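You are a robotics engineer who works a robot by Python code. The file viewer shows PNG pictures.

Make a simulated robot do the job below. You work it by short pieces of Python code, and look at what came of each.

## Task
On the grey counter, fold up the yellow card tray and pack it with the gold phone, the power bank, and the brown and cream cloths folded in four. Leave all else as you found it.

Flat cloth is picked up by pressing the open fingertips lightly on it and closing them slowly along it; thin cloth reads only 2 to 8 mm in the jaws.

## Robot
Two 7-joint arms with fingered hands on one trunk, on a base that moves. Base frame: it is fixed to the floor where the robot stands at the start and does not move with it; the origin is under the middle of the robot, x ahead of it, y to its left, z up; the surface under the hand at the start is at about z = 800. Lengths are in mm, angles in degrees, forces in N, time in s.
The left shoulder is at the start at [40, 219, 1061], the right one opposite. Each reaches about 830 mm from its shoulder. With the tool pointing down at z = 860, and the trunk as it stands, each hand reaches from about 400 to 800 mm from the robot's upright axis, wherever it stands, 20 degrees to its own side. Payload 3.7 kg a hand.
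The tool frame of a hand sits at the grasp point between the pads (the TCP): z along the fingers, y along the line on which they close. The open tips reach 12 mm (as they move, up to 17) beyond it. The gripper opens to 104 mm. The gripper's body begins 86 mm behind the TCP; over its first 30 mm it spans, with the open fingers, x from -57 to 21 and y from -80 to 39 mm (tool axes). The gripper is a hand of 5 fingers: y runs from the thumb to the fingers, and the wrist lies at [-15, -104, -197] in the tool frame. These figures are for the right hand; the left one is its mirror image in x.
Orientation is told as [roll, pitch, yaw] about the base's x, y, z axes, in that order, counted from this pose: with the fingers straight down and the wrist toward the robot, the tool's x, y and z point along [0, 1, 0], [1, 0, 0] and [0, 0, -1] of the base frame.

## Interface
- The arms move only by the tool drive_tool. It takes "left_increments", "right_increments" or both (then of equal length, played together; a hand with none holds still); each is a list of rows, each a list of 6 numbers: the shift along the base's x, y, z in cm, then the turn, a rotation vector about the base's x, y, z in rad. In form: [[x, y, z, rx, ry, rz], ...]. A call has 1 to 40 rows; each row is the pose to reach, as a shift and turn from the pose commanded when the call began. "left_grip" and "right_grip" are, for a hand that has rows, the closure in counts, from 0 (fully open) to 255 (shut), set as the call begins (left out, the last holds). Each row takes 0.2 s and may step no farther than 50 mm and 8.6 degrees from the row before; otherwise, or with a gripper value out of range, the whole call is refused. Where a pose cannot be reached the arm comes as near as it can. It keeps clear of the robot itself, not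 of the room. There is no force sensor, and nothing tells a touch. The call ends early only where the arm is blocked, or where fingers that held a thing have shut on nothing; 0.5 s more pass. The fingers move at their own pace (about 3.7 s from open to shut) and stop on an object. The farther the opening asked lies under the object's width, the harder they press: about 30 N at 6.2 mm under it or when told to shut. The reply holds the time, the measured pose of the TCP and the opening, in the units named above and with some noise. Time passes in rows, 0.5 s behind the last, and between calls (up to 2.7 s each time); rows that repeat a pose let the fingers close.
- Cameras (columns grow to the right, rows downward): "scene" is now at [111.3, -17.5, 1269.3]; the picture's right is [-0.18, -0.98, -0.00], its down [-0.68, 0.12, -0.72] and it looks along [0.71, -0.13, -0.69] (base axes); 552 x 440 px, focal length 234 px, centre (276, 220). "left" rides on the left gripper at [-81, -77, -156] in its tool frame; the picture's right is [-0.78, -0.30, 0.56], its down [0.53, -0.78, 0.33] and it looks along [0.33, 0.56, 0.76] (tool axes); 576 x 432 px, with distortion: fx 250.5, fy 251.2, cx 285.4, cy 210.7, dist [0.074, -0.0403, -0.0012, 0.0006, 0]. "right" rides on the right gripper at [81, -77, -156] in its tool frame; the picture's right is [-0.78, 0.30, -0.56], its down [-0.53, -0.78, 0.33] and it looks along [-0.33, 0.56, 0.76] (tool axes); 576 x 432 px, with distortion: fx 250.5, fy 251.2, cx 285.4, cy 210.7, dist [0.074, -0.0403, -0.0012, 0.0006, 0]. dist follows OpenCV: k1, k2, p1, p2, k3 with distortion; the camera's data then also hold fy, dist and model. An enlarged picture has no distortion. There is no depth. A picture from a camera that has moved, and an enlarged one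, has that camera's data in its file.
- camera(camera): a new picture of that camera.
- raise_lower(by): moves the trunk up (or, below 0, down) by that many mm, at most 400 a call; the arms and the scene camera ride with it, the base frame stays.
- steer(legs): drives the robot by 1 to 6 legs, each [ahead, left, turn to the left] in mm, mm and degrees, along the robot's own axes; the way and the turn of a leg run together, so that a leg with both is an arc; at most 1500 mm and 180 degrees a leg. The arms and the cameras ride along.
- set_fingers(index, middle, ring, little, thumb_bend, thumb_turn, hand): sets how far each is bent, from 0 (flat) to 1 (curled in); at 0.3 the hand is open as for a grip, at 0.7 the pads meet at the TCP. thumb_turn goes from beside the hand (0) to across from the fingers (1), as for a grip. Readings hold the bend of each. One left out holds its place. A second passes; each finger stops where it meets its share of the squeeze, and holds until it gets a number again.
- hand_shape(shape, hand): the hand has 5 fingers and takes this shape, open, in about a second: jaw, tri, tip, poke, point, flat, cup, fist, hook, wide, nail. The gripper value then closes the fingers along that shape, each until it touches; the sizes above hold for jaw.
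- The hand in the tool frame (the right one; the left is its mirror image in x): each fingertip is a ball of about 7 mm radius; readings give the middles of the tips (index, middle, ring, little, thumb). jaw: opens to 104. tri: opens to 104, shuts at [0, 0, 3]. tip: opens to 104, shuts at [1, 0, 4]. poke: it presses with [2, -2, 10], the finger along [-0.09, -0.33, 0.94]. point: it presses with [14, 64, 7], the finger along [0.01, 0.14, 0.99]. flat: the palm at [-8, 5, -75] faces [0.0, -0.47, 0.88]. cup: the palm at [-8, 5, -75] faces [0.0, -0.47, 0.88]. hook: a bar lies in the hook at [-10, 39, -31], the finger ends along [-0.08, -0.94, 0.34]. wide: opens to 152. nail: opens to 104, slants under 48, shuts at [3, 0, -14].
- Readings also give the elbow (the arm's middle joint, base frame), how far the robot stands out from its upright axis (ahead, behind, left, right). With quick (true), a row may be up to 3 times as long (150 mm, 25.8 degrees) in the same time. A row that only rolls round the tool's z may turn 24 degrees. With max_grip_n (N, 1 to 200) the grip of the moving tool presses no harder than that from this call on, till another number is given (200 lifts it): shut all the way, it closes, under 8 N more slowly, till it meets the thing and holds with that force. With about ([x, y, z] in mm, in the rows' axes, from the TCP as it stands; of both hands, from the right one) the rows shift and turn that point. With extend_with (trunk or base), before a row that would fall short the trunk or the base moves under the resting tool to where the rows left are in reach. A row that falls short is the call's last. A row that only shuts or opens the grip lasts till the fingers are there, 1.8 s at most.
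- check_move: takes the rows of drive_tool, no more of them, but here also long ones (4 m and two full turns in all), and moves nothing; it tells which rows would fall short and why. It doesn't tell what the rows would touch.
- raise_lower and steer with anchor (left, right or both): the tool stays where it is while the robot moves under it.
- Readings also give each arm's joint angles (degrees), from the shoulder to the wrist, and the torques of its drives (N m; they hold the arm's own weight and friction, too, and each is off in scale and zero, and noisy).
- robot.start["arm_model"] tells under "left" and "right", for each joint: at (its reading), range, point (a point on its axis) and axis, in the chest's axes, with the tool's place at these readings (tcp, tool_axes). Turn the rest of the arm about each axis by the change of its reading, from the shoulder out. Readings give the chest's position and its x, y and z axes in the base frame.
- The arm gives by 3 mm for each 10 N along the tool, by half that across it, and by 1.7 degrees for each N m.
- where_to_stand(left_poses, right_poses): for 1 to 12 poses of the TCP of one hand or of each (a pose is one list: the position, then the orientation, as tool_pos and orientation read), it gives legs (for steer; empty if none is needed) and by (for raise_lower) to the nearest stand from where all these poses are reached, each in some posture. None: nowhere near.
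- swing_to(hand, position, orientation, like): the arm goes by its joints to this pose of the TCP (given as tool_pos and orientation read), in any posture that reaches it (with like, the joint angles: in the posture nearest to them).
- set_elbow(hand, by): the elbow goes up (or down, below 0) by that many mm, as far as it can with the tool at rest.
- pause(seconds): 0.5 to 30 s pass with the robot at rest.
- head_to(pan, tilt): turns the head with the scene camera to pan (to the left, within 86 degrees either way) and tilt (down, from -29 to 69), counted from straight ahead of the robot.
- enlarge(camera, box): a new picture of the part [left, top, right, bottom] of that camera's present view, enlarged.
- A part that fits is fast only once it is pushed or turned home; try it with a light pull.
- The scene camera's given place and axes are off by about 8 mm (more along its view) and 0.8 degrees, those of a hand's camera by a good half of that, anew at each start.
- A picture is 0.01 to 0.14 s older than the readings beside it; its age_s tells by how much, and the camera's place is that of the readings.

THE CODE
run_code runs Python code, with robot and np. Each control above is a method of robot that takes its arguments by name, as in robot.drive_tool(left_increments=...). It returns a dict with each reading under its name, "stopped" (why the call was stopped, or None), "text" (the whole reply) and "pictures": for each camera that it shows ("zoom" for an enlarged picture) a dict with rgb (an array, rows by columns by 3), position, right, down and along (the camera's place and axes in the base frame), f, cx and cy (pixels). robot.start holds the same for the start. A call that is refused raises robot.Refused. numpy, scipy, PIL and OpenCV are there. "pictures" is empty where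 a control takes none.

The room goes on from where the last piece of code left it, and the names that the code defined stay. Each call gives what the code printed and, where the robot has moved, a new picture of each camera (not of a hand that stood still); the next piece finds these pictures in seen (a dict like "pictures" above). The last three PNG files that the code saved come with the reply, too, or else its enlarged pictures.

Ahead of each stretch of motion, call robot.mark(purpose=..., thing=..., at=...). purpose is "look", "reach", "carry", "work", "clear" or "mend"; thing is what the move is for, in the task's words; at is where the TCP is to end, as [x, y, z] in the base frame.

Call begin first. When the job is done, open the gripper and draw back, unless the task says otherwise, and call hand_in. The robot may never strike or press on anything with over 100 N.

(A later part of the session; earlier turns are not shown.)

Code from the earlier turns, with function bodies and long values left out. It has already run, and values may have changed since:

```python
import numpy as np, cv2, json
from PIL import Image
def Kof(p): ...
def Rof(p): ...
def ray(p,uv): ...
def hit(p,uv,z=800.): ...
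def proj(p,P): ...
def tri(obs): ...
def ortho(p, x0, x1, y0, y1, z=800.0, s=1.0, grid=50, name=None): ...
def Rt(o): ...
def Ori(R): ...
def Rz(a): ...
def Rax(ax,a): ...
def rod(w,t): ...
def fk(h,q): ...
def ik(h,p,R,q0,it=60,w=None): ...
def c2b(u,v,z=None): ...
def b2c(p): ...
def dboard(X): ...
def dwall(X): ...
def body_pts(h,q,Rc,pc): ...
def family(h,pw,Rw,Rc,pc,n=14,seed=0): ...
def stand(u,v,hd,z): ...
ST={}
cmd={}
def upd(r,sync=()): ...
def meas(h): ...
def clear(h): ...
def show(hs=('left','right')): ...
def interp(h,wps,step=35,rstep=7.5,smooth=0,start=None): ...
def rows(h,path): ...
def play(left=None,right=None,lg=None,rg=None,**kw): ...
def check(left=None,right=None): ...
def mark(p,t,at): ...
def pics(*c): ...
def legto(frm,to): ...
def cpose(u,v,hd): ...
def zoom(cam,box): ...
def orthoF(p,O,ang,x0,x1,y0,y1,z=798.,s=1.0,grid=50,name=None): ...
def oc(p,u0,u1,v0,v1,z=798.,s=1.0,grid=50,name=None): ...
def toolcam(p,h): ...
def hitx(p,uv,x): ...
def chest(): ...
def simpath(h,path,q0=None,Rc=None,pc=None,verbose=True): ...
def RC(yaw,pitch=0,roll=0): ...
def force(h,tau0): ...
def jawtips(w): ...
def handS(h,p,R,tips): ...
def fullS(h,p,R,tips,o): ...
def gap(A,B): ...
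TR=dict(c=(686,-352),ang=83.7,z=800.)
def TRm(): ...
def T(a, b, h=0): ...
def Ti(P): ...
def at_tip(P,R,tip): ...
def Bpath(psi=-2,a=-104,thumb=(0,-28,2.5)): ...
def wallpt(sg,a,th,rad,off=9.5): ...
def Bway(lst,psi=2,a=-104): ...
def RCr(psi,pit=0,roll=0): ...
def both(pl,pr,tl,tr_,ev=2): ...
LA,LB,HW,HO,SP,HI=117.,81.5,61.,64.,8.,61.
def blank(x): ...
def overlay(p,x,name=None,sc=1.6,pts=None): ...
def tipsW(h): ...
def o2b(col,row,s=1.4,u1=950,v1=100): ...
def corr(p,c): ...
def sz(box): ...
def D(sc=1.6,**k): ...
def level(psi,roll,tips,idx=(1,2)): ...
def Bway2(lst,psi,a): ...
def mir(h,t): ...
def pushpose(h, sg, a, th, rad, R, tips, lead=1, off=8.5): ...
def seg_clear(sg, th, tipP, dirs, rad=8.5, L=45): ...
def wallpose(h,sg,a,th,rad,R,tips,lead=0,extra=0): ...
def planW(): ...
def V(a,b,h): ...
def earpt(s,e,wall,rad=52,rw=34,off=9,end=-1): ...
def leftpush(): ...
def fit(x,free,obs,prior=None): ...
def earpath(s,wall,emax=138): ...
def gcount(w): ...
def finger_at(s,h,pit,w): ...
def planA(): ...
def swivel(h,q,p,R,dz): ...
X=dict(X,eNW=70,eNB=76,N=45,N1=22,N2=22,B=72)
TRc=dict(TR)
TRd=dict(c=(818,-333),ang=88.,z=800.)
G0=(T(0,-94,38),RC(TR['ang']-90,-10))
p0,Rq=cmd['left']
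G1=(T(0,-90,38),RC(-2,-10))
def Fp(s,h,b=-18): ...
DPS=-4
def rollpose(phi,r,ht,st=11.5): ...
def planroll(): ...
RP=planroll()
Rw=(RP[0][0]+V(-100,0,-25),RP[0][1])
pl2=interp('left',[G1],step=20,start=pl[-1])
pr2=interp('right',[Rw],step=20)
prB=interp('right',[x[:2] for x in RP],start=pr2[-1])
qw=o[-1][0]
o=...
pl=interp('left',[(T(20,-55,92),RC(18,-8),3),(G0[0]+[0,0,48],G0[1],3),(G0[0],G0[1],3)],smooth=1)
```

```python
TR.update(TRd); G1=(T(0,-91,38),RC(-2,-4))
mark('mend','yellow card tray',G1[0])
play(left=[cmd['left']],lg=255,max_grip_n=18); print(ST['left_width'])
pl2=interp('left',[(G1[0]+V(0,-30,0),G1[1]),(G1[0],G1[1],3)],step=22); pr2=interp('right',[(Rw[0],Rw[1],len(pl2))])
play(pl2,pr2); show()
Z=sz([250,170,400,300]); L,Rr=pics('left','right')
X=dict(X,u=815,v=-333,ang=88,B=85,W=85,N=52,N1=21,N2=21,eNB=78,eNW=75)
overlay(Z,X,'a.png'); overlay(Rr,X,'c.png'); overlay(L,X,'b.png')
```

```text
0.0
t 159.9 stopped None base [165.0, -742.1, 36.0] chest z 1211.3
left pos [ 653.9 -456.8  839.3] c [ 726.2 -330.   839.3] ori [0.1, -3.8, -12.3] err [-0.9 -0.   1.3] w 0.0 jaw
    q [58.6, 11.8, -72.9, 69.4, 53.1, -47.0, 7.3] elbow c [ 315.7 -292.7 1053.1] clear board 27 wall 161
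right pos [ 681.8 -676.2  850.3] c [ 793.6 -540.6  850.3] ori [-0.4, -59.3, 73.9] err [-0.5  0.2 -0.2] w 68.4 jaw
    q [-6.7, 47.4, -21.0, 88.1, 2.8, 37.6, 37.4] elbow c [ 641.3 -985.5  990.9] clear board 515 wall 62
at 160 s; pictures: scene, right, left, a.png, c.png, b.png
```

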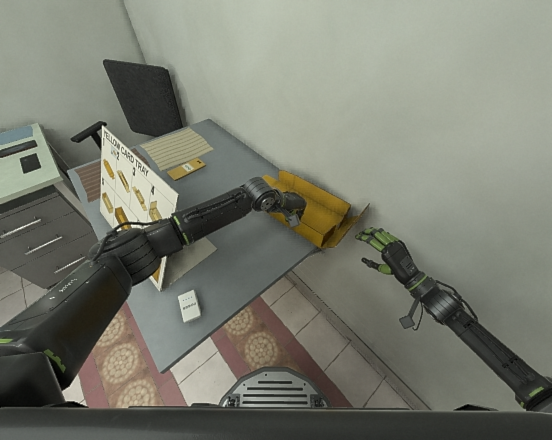

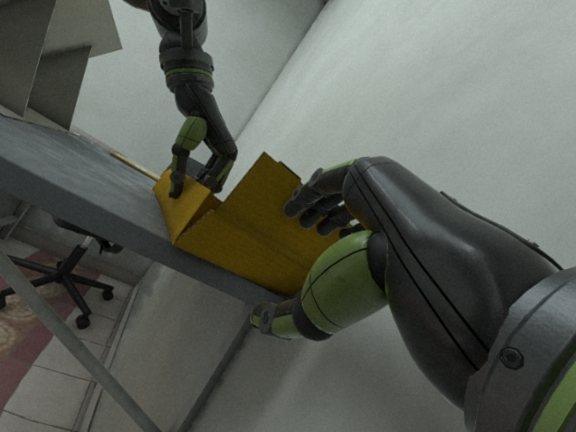

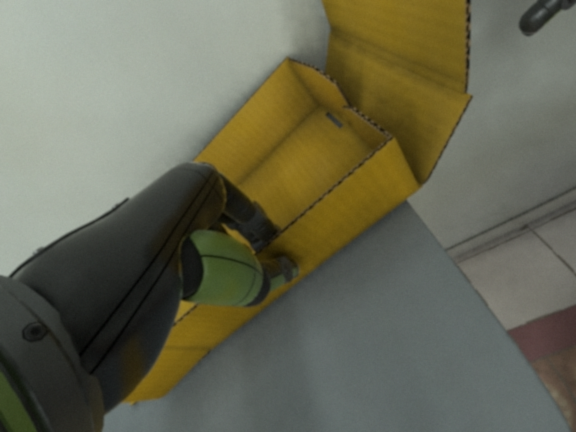

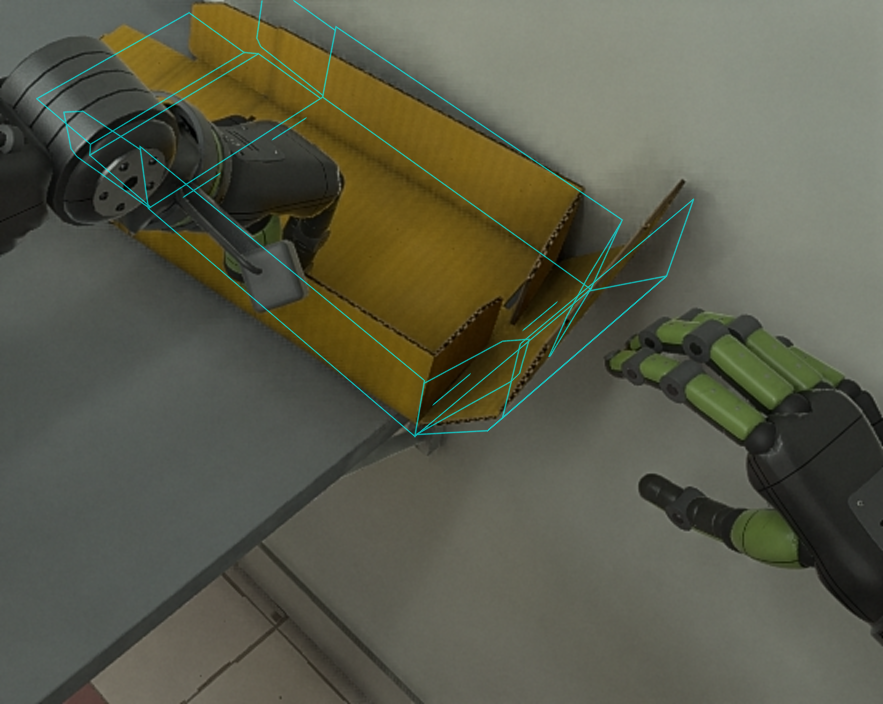

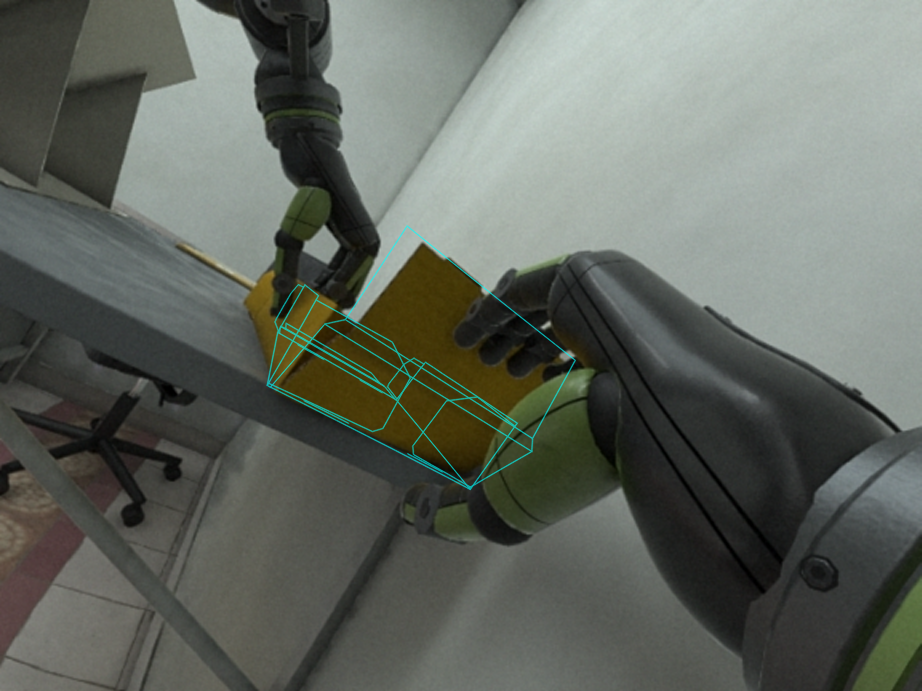

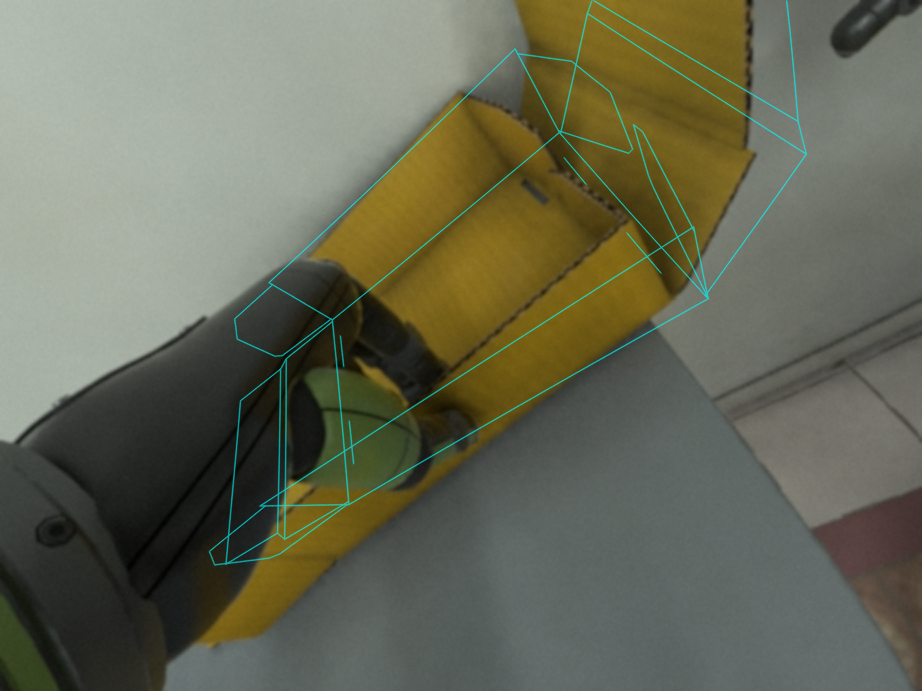

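```python
X6=fit(dict(X,ang=98,u=803,v=-318),['u','v','z','ang','roll','B','W','eNB','eNW','N','N1'],[
 (Z,D(wNB=(433,354),wNW=(583,187),cNB=(420,421),iNW=(683,180),oNB=(499,414),wFW=(277,26),iFW=(124,25),eFW1=(222,2),wNB_wFB=(320,287),eNB2=(500,299),eNW3=(515,322))),
 (Rr,D(cNB=(281,386),iNB=(423,243),wNB=(337,313))),
 (L,D(wNB=(628,217),wNW=(461,93),sNW=(536,192),oNB=(755,153),cNB=(673,300),wNB_wFB=(480,340),wNW_wFW=(330,240),cNW_cFW=(400,265),eNB2=(552,170)))])
overlay(Z,X6,'a.png'); overlay(L,X6,'b.png')
for k in('cNB','cNW','cFB','cFW','wNW','wFW','wNB','eNB1','eNW1'): print(k,b2c(blank(X6)[0][k]))
print(b2c(tipsW('left')))
```

```text
{'u': 808.1, 'v': -313.8, 'z': 797.8, 'ang': 95.9, 'roll': 0.4, 'B': 91.9, 'W': 87.3, 'eNB': 89.7, 'eNW': 82.0, 'N': 46.5, 'N1': 17.2} res [0.8 0.1 4.1 1.3 1.1 1.6 3.1 4.8 2.4 2.2 0.  2.2 6.1 2.8 3.9 6.4 0.6 0.8 2.3 2.8 0.1 5.9 4.7]
cNB [ 739.1 -438.6  798.4]
cNW [ 901.2 -421.8  797.2]
cFB [ 715.  -205.8  798.4]
cFW [ 877.1 -189.   797.2]
wNW [ 904.5 -421.5  858.1]
wFW [ 880.4 -188.7  858.1]
wNB [ 741.5 -438.3  859.3]
eNB1 [ 793.  -433.3  853.2]
eNW1 [ 853.9 -434.   856.9]
[[ 732.8 -332.   835.8]
 [ 732.6 -319.2  836.5]
 [ 730.9 -302.7  839.8]
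 [ 730.9 -287.4  851. ]
 [ 720.5 -328.2  835.8]]
at 160 s; pictures: a.png, b.png
```

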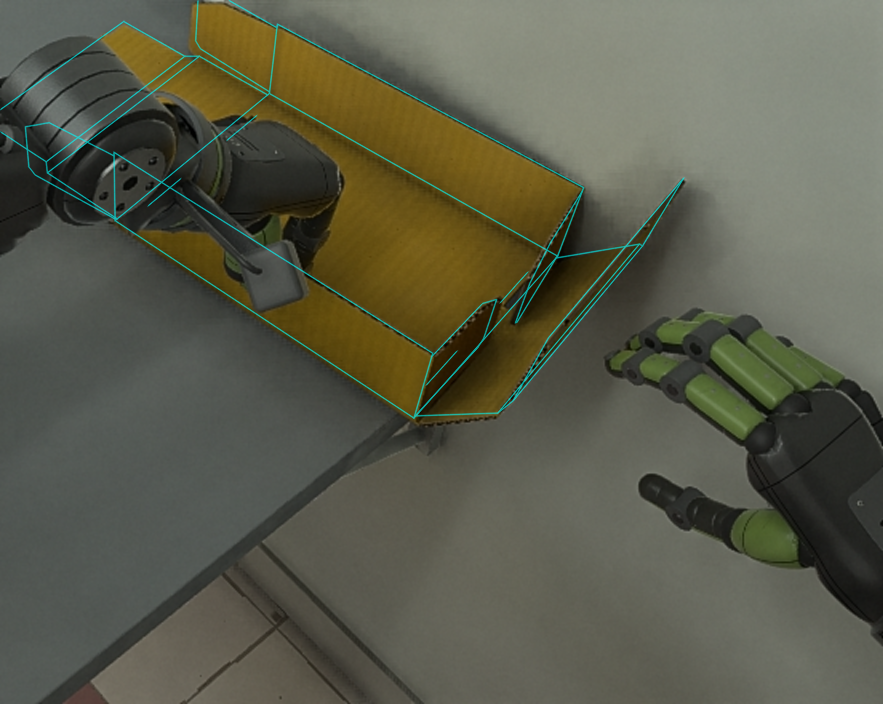

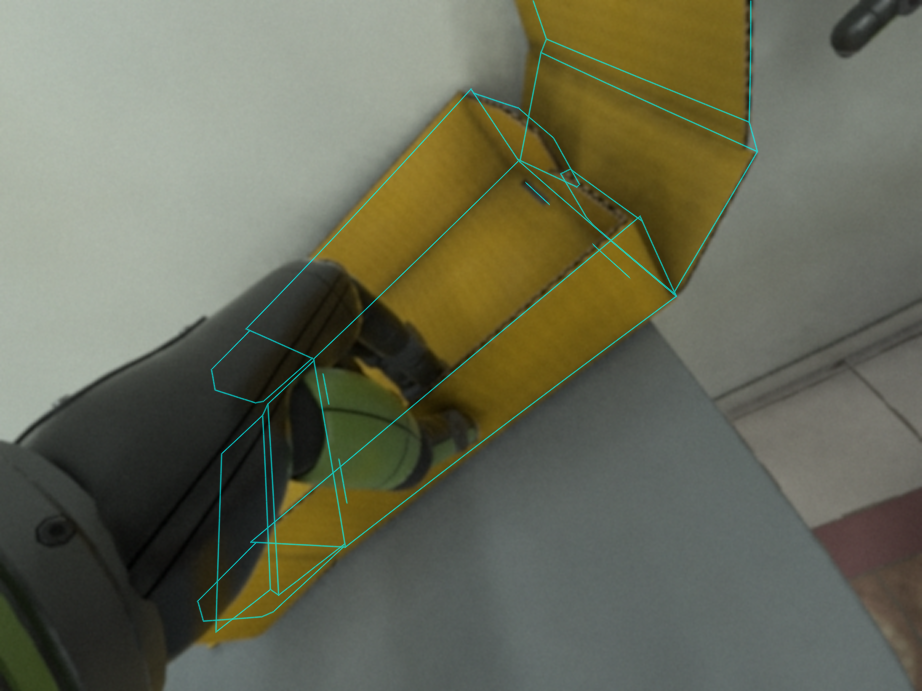

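```python
TR.update(c=(808,-313.8),ang=95.9,z=799.); DPS=-9
def Fp(s,h,b=-20): return T(-LA-s,b,h)
RP=planroll()
pr=interp('right',[(RP[0][0]+V(-60,0,-10),RP[0][1],3),(RP[0][0]+V(-25,0,-2),RP[0][1],2),(RP[0][0],RP[0][1],2),(RP[1][0],RP[1][1],4)])
both([cmd['left']],pr+interp('right',[x[:2] for x in RP[2:]],start=pr[-1]),jawtips(0),jawtips(55))
mark('work','yellow card tray',RP[1][0])
play(right=pr,rg=gcount(66),max_grip_n=200); show(); print(Ti(tipsW('right')))
Z=sz([250,170,400,300]); L,Rr=pics('left','right')
X=dict(X6,N=90,N1=37,N2=37,eNW=90)
overlay(Z,X,'a.png'); overlay(Rr,X,'c.png'); overlay(L,X,'b.png')
```

```text
left end q [ 58.5  11.3 -72.9  68.1  53.8 -46.3   6.1] elbow c [ 317.7 -294.8 1052.6] min board 27 wall 159 err 0.0
right end q [ 101.2   25.4 -145.    79.2  -56.9   17.3  170. ] elbow c [ 770.3 -700.5 1252.4] min board 298 wall 39 err 88.6
min hand gap (49, 8, 8) at row 20 of 21
t 162.6 stopped None base [165.0, -742.2, 36.0] chest z 1211.3
left pos [ 654.5 -456.3  839.4] c [ 726.7 -329.4  839.4] ori [0.2, -3.9, -12.2] err [-0.3  0.5  1.4] w 0.0 jaw
    q [58.6, 11.9, -72.9, 69.5, 52.9, -47.0, 7.4] elbow c [ 315.7 -292.7 1053.1] clear board 27 wall 161
right pos [ 712.8 -555.9  867.5] c [ 802.2 -416.7  867.5] ori [-0.2, -43.6, 76.6] err [-0.9 -1.1  1.1] w 61.4 jaw
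    q [28.8, 49.6, -53.0, 88.6, -5.5, 10.7, 57.7] elbow c [ 727.  -898.6 1027.1] clear board 422 wall 46
[[ -70.8  -17.5   91.9]
 [ -74.3   -0.7   92.3]
 [ -81.7   15.5   92.5]
 [ -90.7   28.2  101.3]
 [-126.8  -19.7   40.5]]
at 163 s; pictures: scene, right, a.png, c.png, b.png
```

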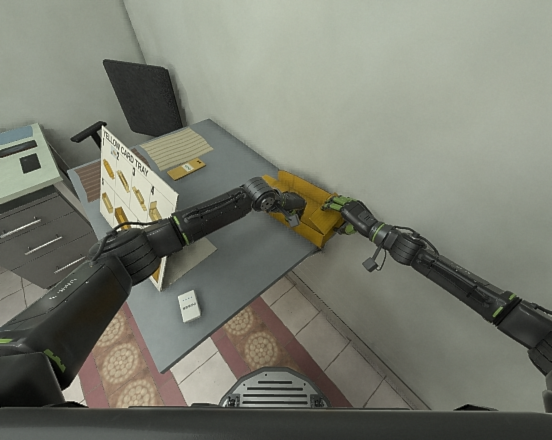

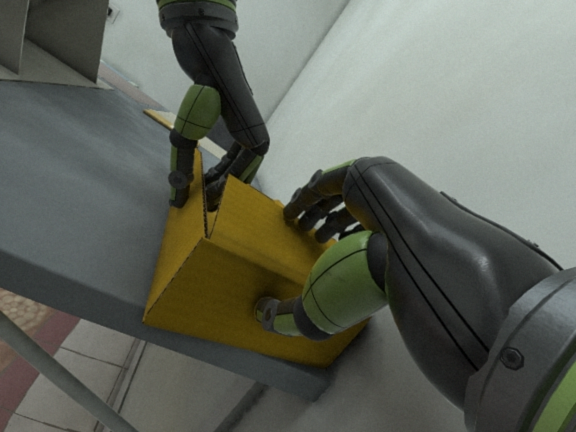

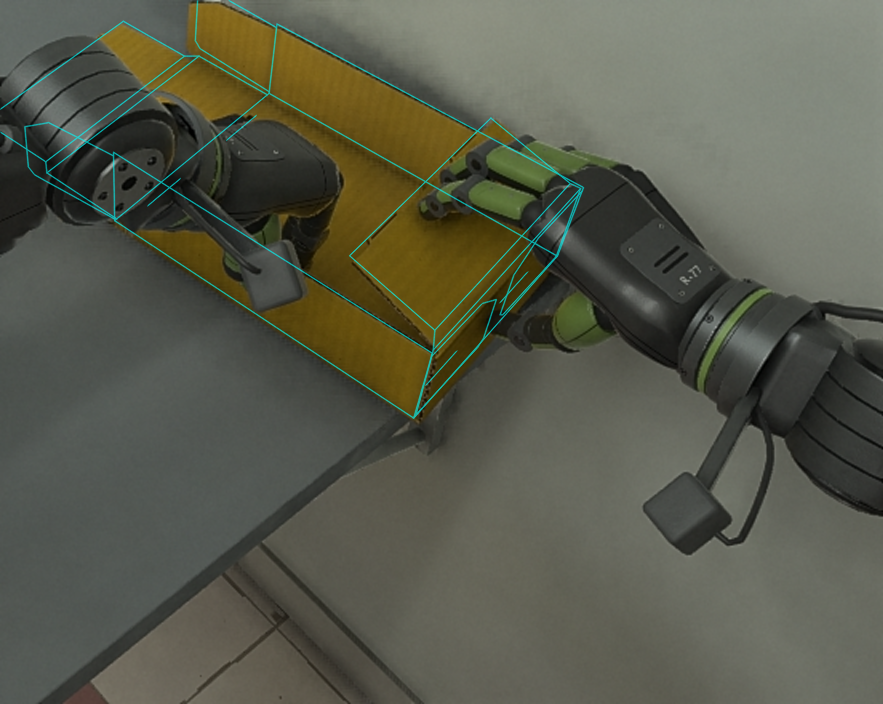

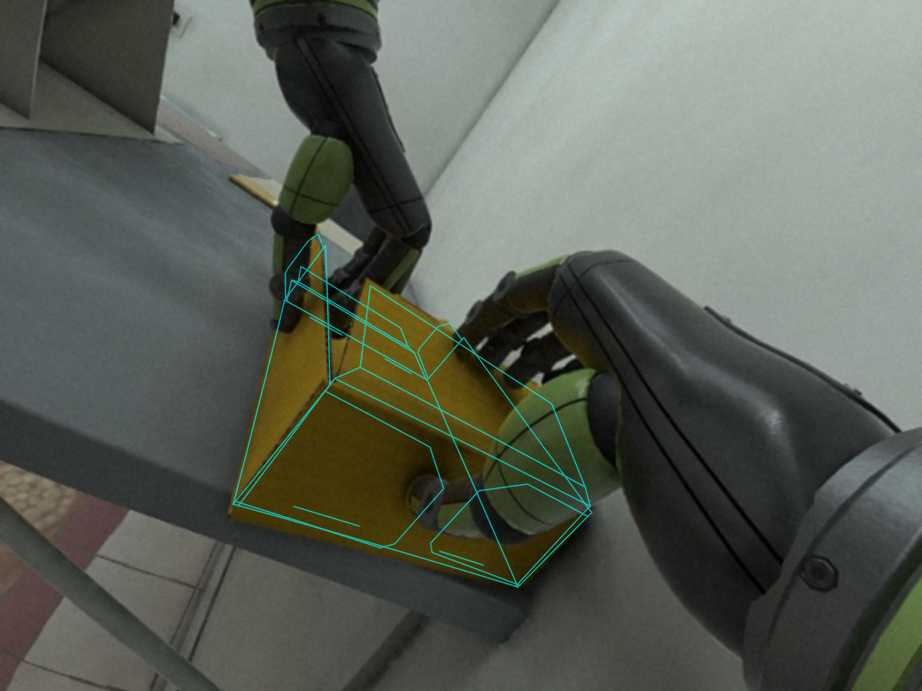

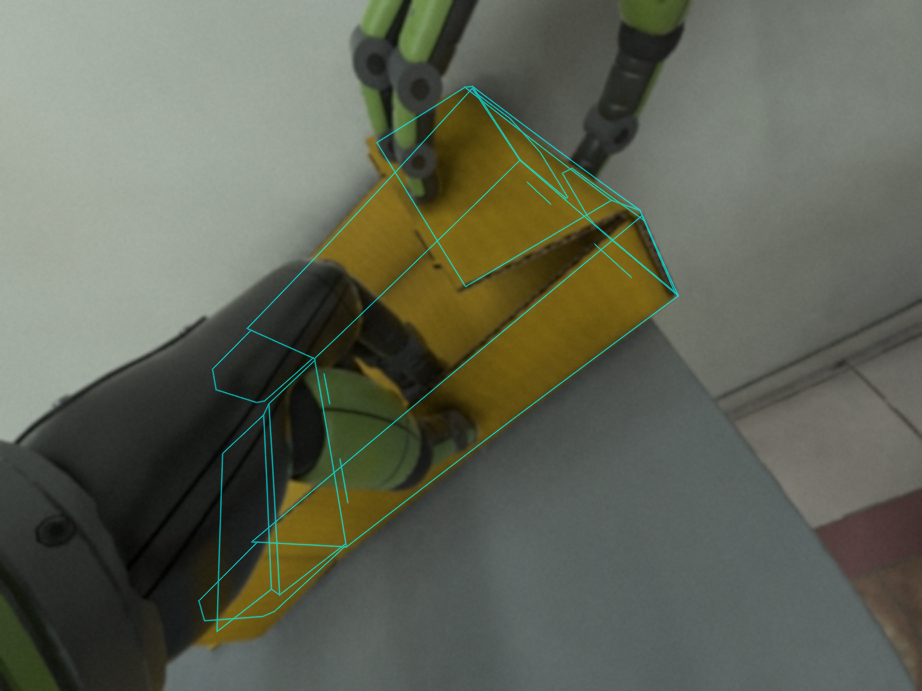

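```python
def rollw(phi,w,ht=38,st=11.5):
    f=np.radians(phi); P=np.array([-8*np.sin(f/2),64+8*np.cos(f/2)])+10*np.array([np.cos(f),np.sin(f)]); d=np.array([-np.sin(f),np.cos(f)])
    q=P-[st,ht]; Dd=w+15; bq=q@d; r=-bq+np.sqrt(max(0,bq*bq-q@q+Dd*Dd))
    v=q+r*d; pit=-np.degrees(np.arctan2(v[1],-v[0]))-1
    R=RC(TR['ang']+DPS,pit); return at_tip(Fp(st,ht),R,jawtips(w)[4]),R,r,pit
for a_ in[(90,55),(105,55),(120,44),(135,44),(147,31),(158,31),(168,20),(178,14)]: print(a_,[round(x) for x in rollw(*a_)[2:]])
mark('work','yellow card tray',rollw(135,44)[0])
play(right=interp('right',[rollw(90,55)[:2]+(2,),rollw(105,55)[:2]+(2,)]),rg=gcount(55)); show(('right',))
if np.linalg.norm(meas('right')[0]-cmd['right'][0])<5:
    play(right=interp('right',[rollw(120,44)[:2]+(2,),rollw(135,44)[:2]+(2,)]),rg=gcount(44)); show()
print(Ti(tipsW('right')))
Z=sz([250,170,400,300]); L,Rr=pics('left','right')
X=dict(X6,N=90,N1=67,N2=67,eNW=90)
overlay(Z,X,'a.png'); overlay(Rr,X,'c.png'); overlay(L,X,'b.png')
```

```text
(90, 55) [39, -38]
(105, 55) [45, -25]
(120, 44) [37, -21]
(135, 44) [47, -4]
(147, 31) [33, -8]
(158, 31) [44, 11]
(168, 20) [27, -4]
(178, 14) [25, -3]
t 163.9 stopped None base [165.0, -742.1, 36.0] chest z 1211.3
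right pos [ 714.2 -552.8  857.3] c [ 803.  -413.4  857.3] ori [-0.3, -25.7, 76.4] err [-0.1 -0.7  2.8] w 54.1 jaw
    q [66.2, 53.2, -98.2, 91.5, 1.3, -2.8, 73.3] elbow c [ 784.8 -854.3 1126.1] clear board 391 wall 44
t 165.4 stopped None base [164.9, -742.2, 36.0] chest z 1211.2
left pos [ 654.4 -455.9  839.4] c [ 726.5 -329.   839.4] ori [0.1, -3.9, -12.2] err [-0.4  0.9  1.4] w 0.0 jaw
    q [58.5, 11.9, -72.9, 69.7, 52.8, -47.0, 7.6] elbow c [ 315.7 -292.7 1053.1] clear board 26 wall 161
right pos [ 713.4 -553.2  843.3] c [ 802.3 -413.9  843.3] ori [-0.2, -4.1, 76.5] err [-0.6  0.2  1.7] w 42.8 jaw
    q [101.4, 31.4, -146.8, 86.5, 24.5, -0.8, 84.9] elbow c [ 782.5 -731.5 1250. ] clear board 352 wall 41
[[ -69.2  -17.9   41.9]
 [ -72.5   -0.4   42.2]
 [ -76.7   15.8   47.4]
 [ -79.7   30.1   59.5]
 [-126.7  -19.5   39.4]]
at 166 s; pictures: scene, right, a.png, c.png, b.png
```

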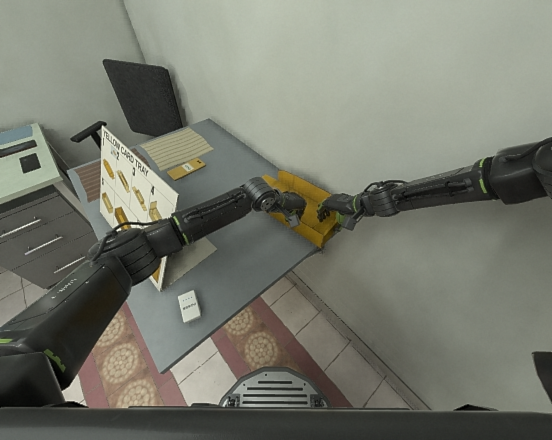

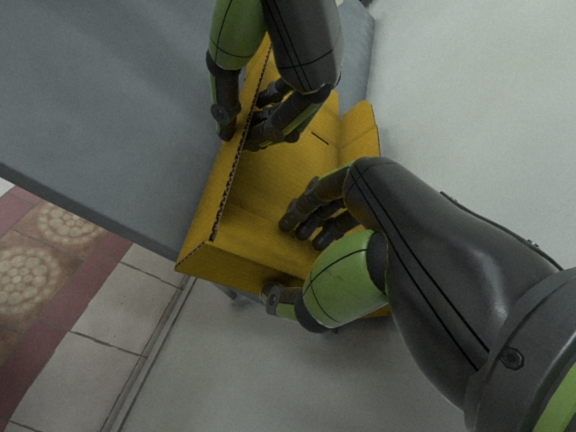

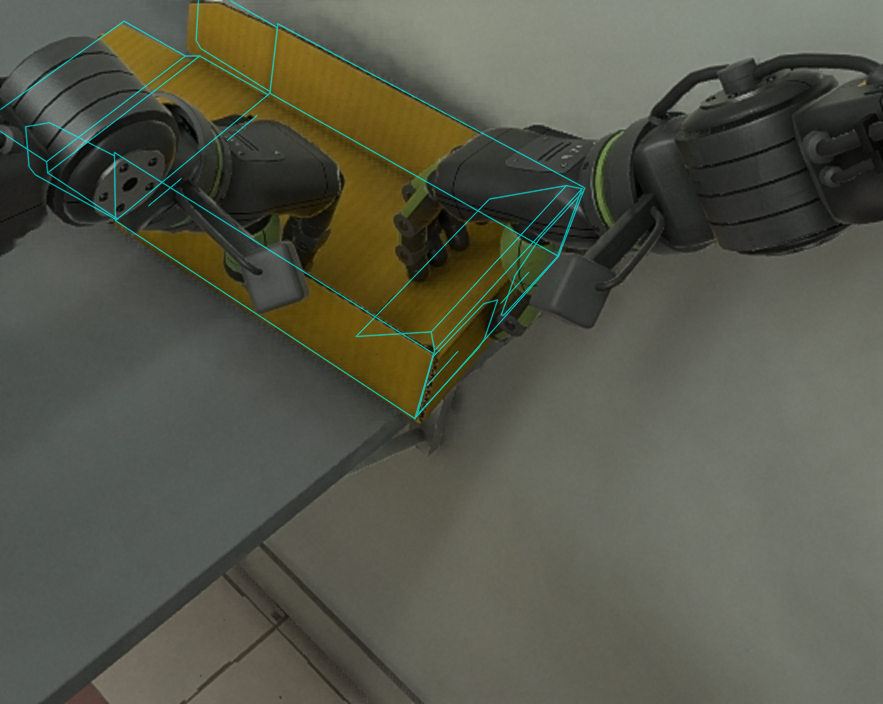

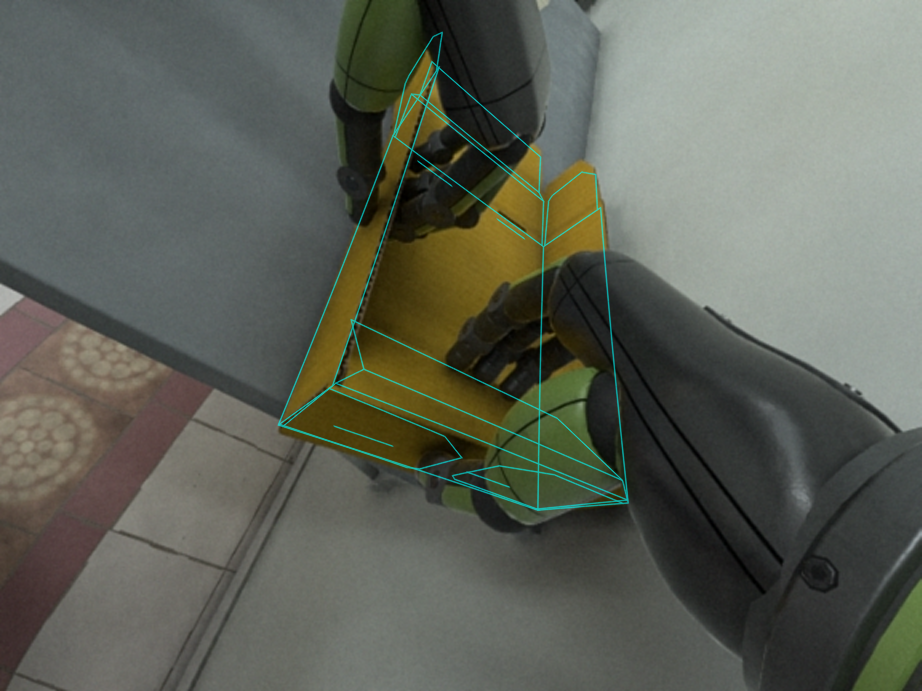

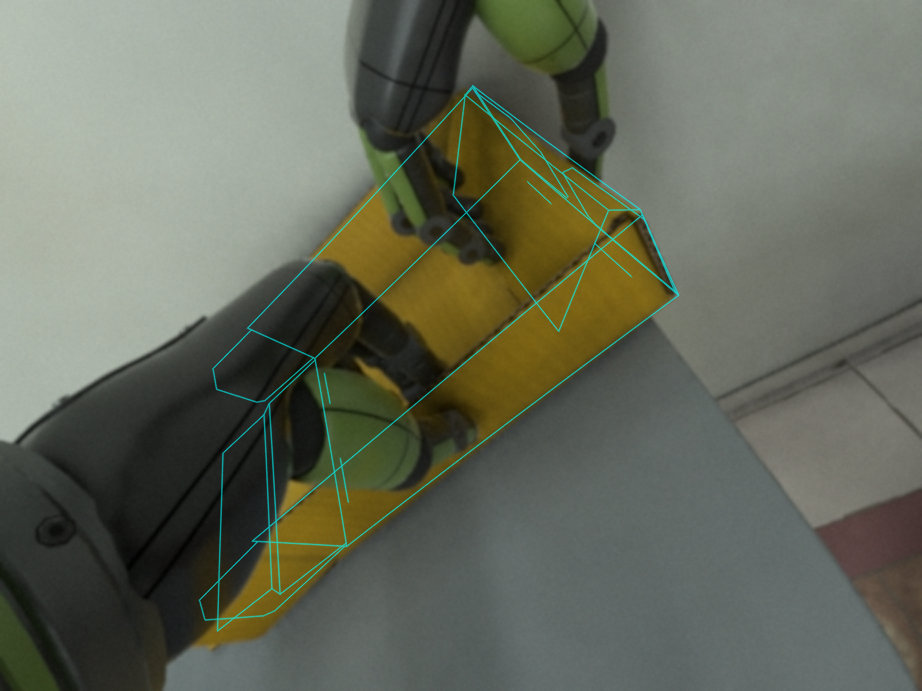

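```python
def pinchpose(w,ht,pit=-3,st=11.5):
    R=RC(TR['ang']+DPS,pit); return at_tip(Fp(st,ht),R,jawtips(w)[4]),R
c1=interp('right',[pinchpose(31,29)+(3,)]); c2=interp('right',[pinchpose(18,24)+(3,)],start=c1[-1])
check(right=c1+c2)
mark('work','yellow card tray',c2[-1][0])
play(right=c1,rg=gcount(31)); show(('right',)); print(Ti(tipsW('right')))
if not ST['stopped']:
    play(right=c2,rg=gcount(18)); show(); print(Ti(tipsW('right')))
print(ST['text'][:200])
Z=sz([250,170,400,300]); L,Rr=pics('left','right')
a=zoom('left',[250,30,450,200])
Image.fromarray(Z['rgb']).save('a.png'); overlay(a,None,'b.png')
```

```text
right every row is in reach
right fingertips at the last pose, as now bent (base frame): [[710.0, -539.0, 824.0], [727.0, -540.0, 824.0], [743.0, -546.0, 828.0], [758.0, -551.0, 841.0], [705.0, -592.0, 822.0]]
t 166.7 stopped None base [165.0, -742.2, 36.0] chest z 1211.3
right pos [ 712.8 -562.2  834.2] c [ 803.3 -422.9  834.2] ori [-0.2, -3.0, 76.2] err [ 0.3 -2.6  2.5] w 31.4 jaw
    q [100.7, 31.4, -147.5, 86.4, 24.6, -0.9, 84.8] elbow c [ 782.5 -731.9 1247. ] clear board 358 wall 41
[[ -90.   -19.2   34.3]
 [ -89.9   -2.5   33.1]
 [ -90.3   15.7   36.7]
 [ -93.8   29.9   48. ]
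 [-125.2  -17.5   33.2]]
t 167.9 stopped None base [165.0, -742.1, 36.0] chest z 1211.3
left pos [ 653.7 -454.1  839.1] c [ 725.5 -327.4  839.1] ori [0.3, -3.8, -12.0] err [-1.1  2.7  1.1] w 0.0 jaw
    q [58.6, 12.0, -72.9, 69.5, 52.7, -47.0, 7.5] elbow c [ 315.7 -292.7 1053.1] clear board 26 wall 161
right pos [ 712.3 -566.9  831.6] c [ 803.7 -427.6  831.6] ori [-0.4, -3.2, 76.5] err [ 1.3 -1.   5.2] w 17.2 jaw
    q [100.1, 32.8, -146.7, 86.9, 23.8, -1.2, 83.8] elbow c [ 784.8 -738.3 1243.1] clear board 363 wall 40
[[-101.6  -20.9   32.2]
 [-102.    -2.5   30.5]
 [-100.9   13.3   34.2]
 [-101.7   29.2   46.3]
 [-121.6  -16.1   32.3]]
t: 167.9
left_tool_pos: [653.7, -454.1, 839.1]
left_orientation: [0.3, -3.8, -12.0]
left_width: 0.0
left_shape: jaw
left_bend: [0.7, 0.71, 0.71, 0.71, 0.7, 1.0]
left_fingertips: [[-1.3, 7.4, 3.5], [11
at 168 s; pictures: scene, right, a.png, b.png
```

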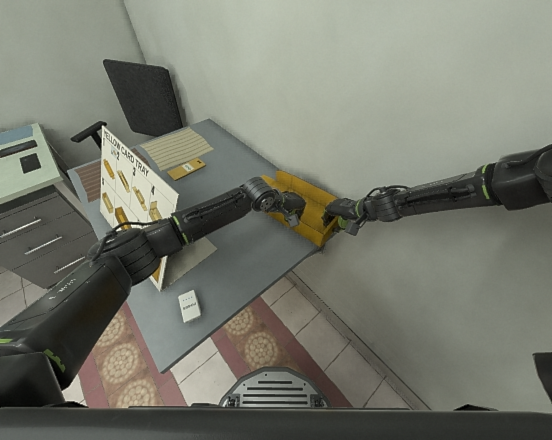

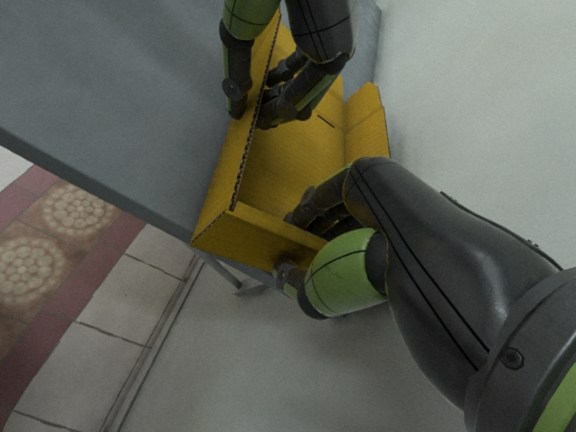

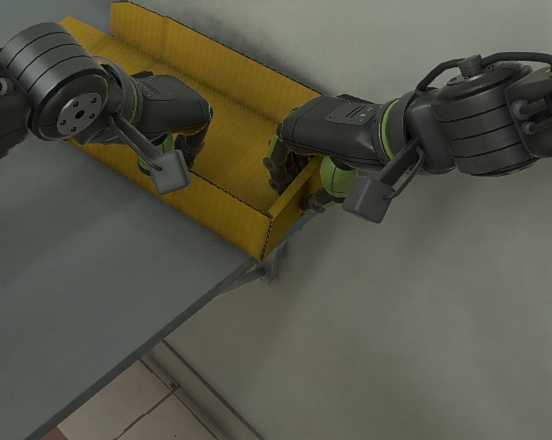

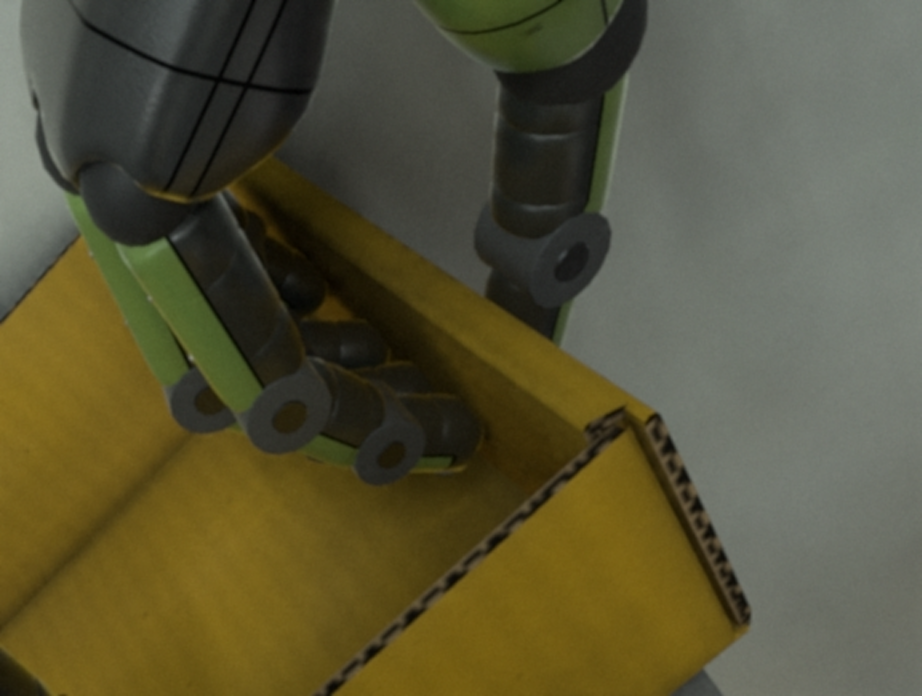

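```python
print(ST['text']); print([k for k in ST])
a=zoom('right',[180,150,340,290]); b=zoom('scene',[295,195,355,255])
overlay(a,None,'a.png'); overlay(b,None,'b.png')
```

```text
t: 167.9
left_tool_pos: [653.7, -454.1, 839.1]
left_orientation: [0.3, -3.8, -12.0]
left_width: 0.0
left_shape: jaw
left_bend: [0.7, 0.71, 0.71, 0.71, 0.7, 1.0]
left_fingertips: [[-1.3, 7.4, 3.5], [11.0, 5.9, 3.2], [27.4, 3.9, -0.2], [42.7, 4.1, -11.4], [1.6, -6.0, 3.1]]
left_joint angles: [58.6, 12.0, -72.9, 69.5, 52.7, -47.0, 7.5]
left_joint torques: [11.91, -6.77, 4.94, 5.63, 0.39, 1.26, 0.05]
left_elbow: [257.1, -345.3, 1053.1]
right_tool_pos: [712.3, -566.9, 831.6]
right_orientation: [-0.4, -3.2, 76.5]
right_width: 17.2
right_shape: jaw
right_bend: [0.7, 0.67, 0.64, 0.62, 0.64, 1.0]
right_fingertips: [[6.6, 10.2, 0.9], [-11.6, 12.6, 2.9], [-27.1, 16.3, -0.5], [-43.0, 18.6, -12.4], [-1.3, -8.8, -0.2]]
right_joint angles: [100.1, 32.8, -146.7, 86.9, 23.8, -1.2, 83.8]
right_joint torques: [11.85, -2.51, 4.3, 0.04, 0.11, 0.25, 0.28]
right_elbow: [637.1, -869.0, 1243.1]
right joints allow a turn about the tool's z of: [180.0, 0.0]
trunk travel left (down, up): [-449.0, 23.0]
robot x, y, heading: [165.0, -742.1, 36.0]
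stands out: [620.0, 310.0, 340.0, 460.0]
chest position: [163.2, -742.6, 1211.3]
chest axes: [[0.8091, 0.5876, -0.0015], [-0.5876, 0.8091, 0.0006], [0.0016, 0.0004, 1.0]]
head pan, tilt: [0.1, 49.9]
['stopped', 'text', 't', 'left_tool_pos', 'left_orientation', 'left_width', 'left_shape', 'left_bend', 'left_fingertips', 'left_joint angles', 'left_joint torques', 'left_elbow', 'right_tool_pos', 'right_orientation', 'right_width', 'right_shape', 'right_bend', 'right_fingertips', 'right_joint angles', 'right_joint torques', 'right_elbow', 'trunk travel left (down, up)', 'robot x, y, heading', 'stands out', 'chest position', 'chest axes', 'head pan, tilt', "right joints allow a turn about the tool's z of", "left joints allow a turn about the tool's z of"]
at 168 s; pictures: a.png, b.png
```

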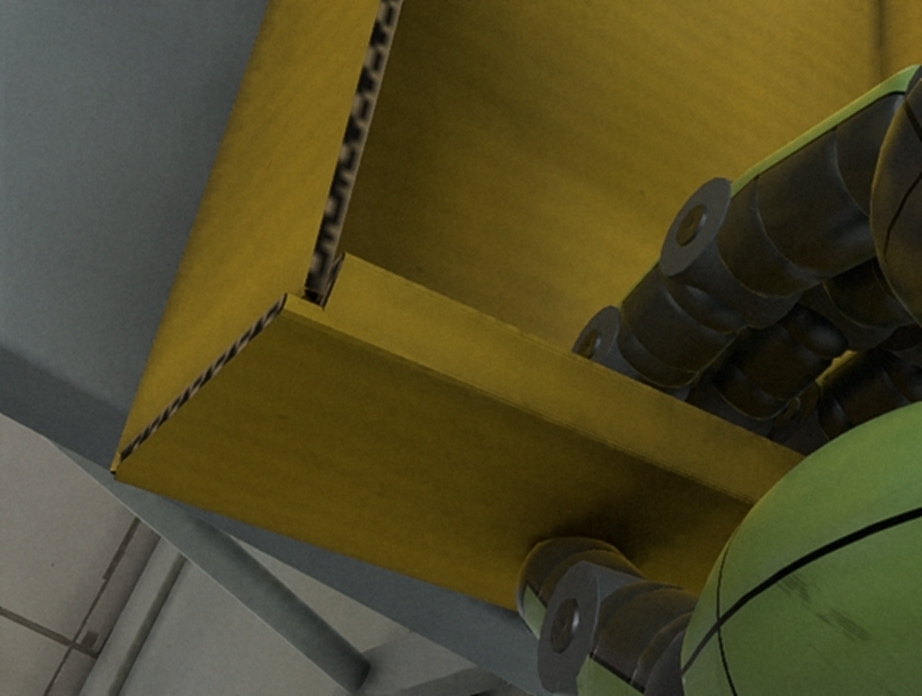

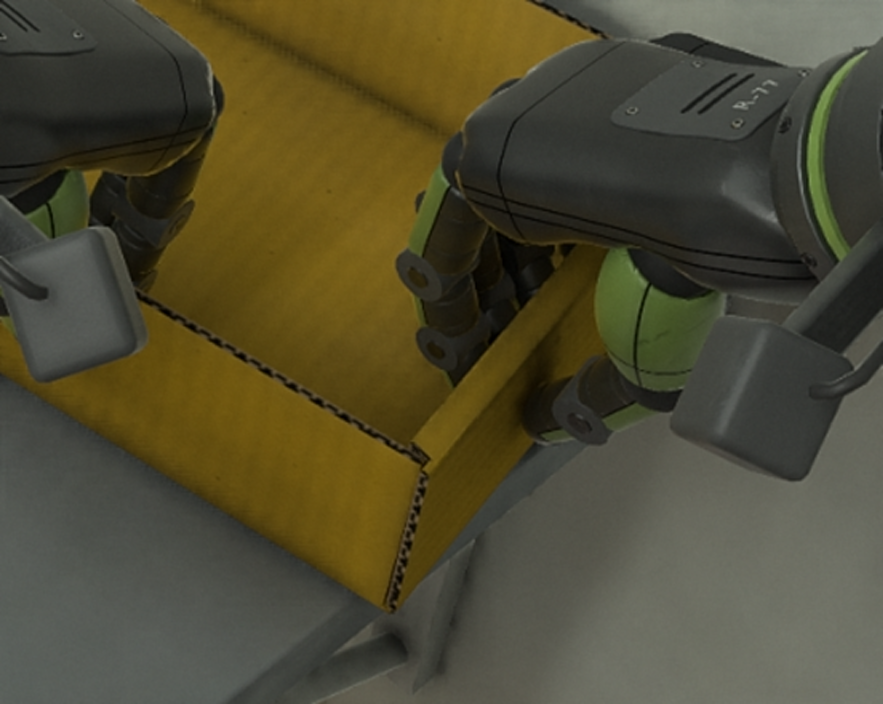

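```python
mark('work','yellow card tray',cmd['right'][0])
play(right=[cmd['right']]*1,rg=255,max_grip_n=25); show(('right',)); print(Ti(tipsW('right')),ST['right_bend'])
a=zoom('left',[250,30,450,200]); overlay(a,None,'b.png')
```

```text
t 168.6 stopped None base [165.0, -742.1, 36.0] chest z 1211.4
right pos [ 712.  -566.6  829.5] c [ 803.3 -427.4  829.5] ori [-0.4, -3.2, 76.7] err [ 1.  -0.7  3.1] w 14.6 jaw
    q [99.8, 32.8, -146.5, 86.9, 23.6, -1.3, 83.7] elbow c [ 784.6 -738.3 1242. ] clear board 362 wall 41
[[-102.9  -21.4   29.5]
 [-102.5   -4.2   28. ]
 [-102.    12.    31.7]
 [-102.4   28.2   43.5]
 [-121.2  -15.3   29.1]] [0.71, 0.67, 0.65, 0.63, 0.66, 1.0]
at 169 s; pictures: scene, b.png
```

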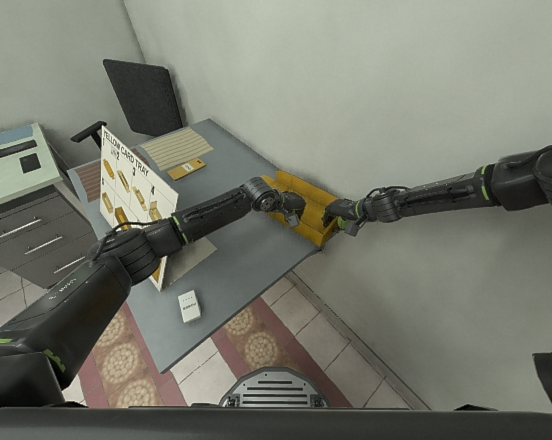

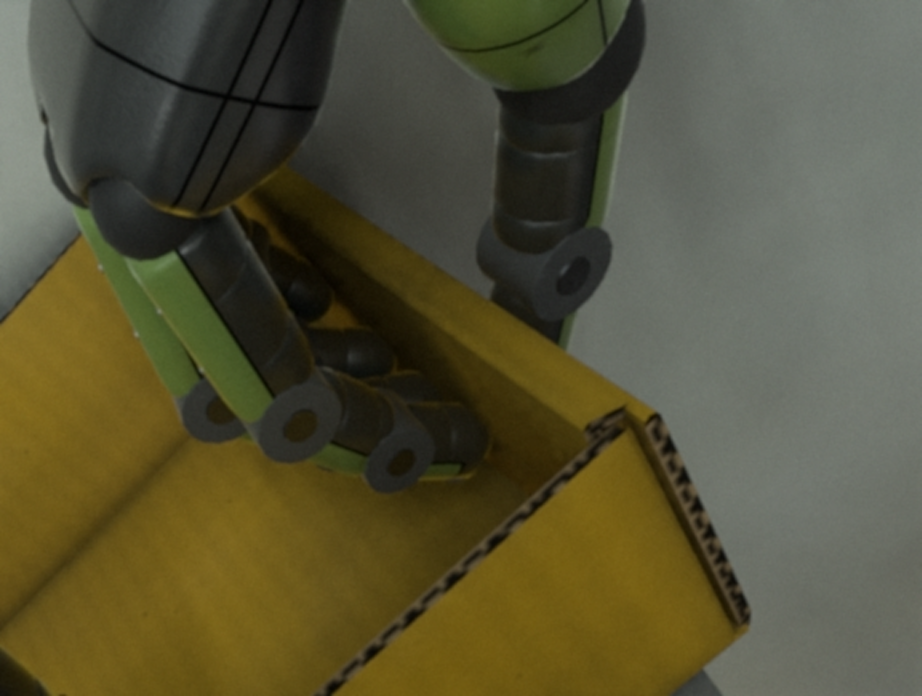

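```python
mark('clear','yellow card tray',cmd['right'][0]+V(4,0,6))
play(right=interp('right',[(cmd['right'][0]+V(0,0,3),None,2),(cmd['right'][0]+V(4,0,6),None,2)]),rg=gcount(40),max_grip_n=200); show(); print(Ti(tipsW('right')),ST['right_bend'])
a=zoom('left',[250,30,450,200]); overlay(a,None,'b.png'); b=zoom('right',[180,150,340,290]); overlay(b,None,'a.png')
```

```text
t 169.9 stopped None base [165.0, -742.1, 36.0] chest z 1211.2
left pos [ 654.7 -457.1  839.5] c [ 727.  -330.1  839.5] ori [0.0, -3.9, -12.3] err [-0.1 -0.3  1.5] w 0.0 jaw
    q [58.5, 11.9, -72.9, 69.9, 52.7, -47.1, 7.8] elbow c [ 315.6 -292.5 1052.9] clear board 26 wall 160
right pos [ 710.2 -561.5  832.9] c [ 800.6 -422.7  832.9] ori [0.0, -3.2, 76.4] err [-1.1  0.4  0.5] w 44.4 jaw
    q [100.4, 32.1, -146.6, 87.1, 24.4, -1.5, 84.2] elbow c [ 784.  -734.3 1245. ] clear board 356 wall 43
[[ -77.8  -19.5   31.3]
 [ -78.6   -3.2   31.4]
 [ -80.1   12.9   35.8]
 [ -86.7   28.8   47.4]
 [-135.7  -23.2   29. ]] [0.54, 0.52, 0.51, 0.55, 0.54, 1.0]
at 170 s; pictures: scene, right, left, b.png, a.png
```

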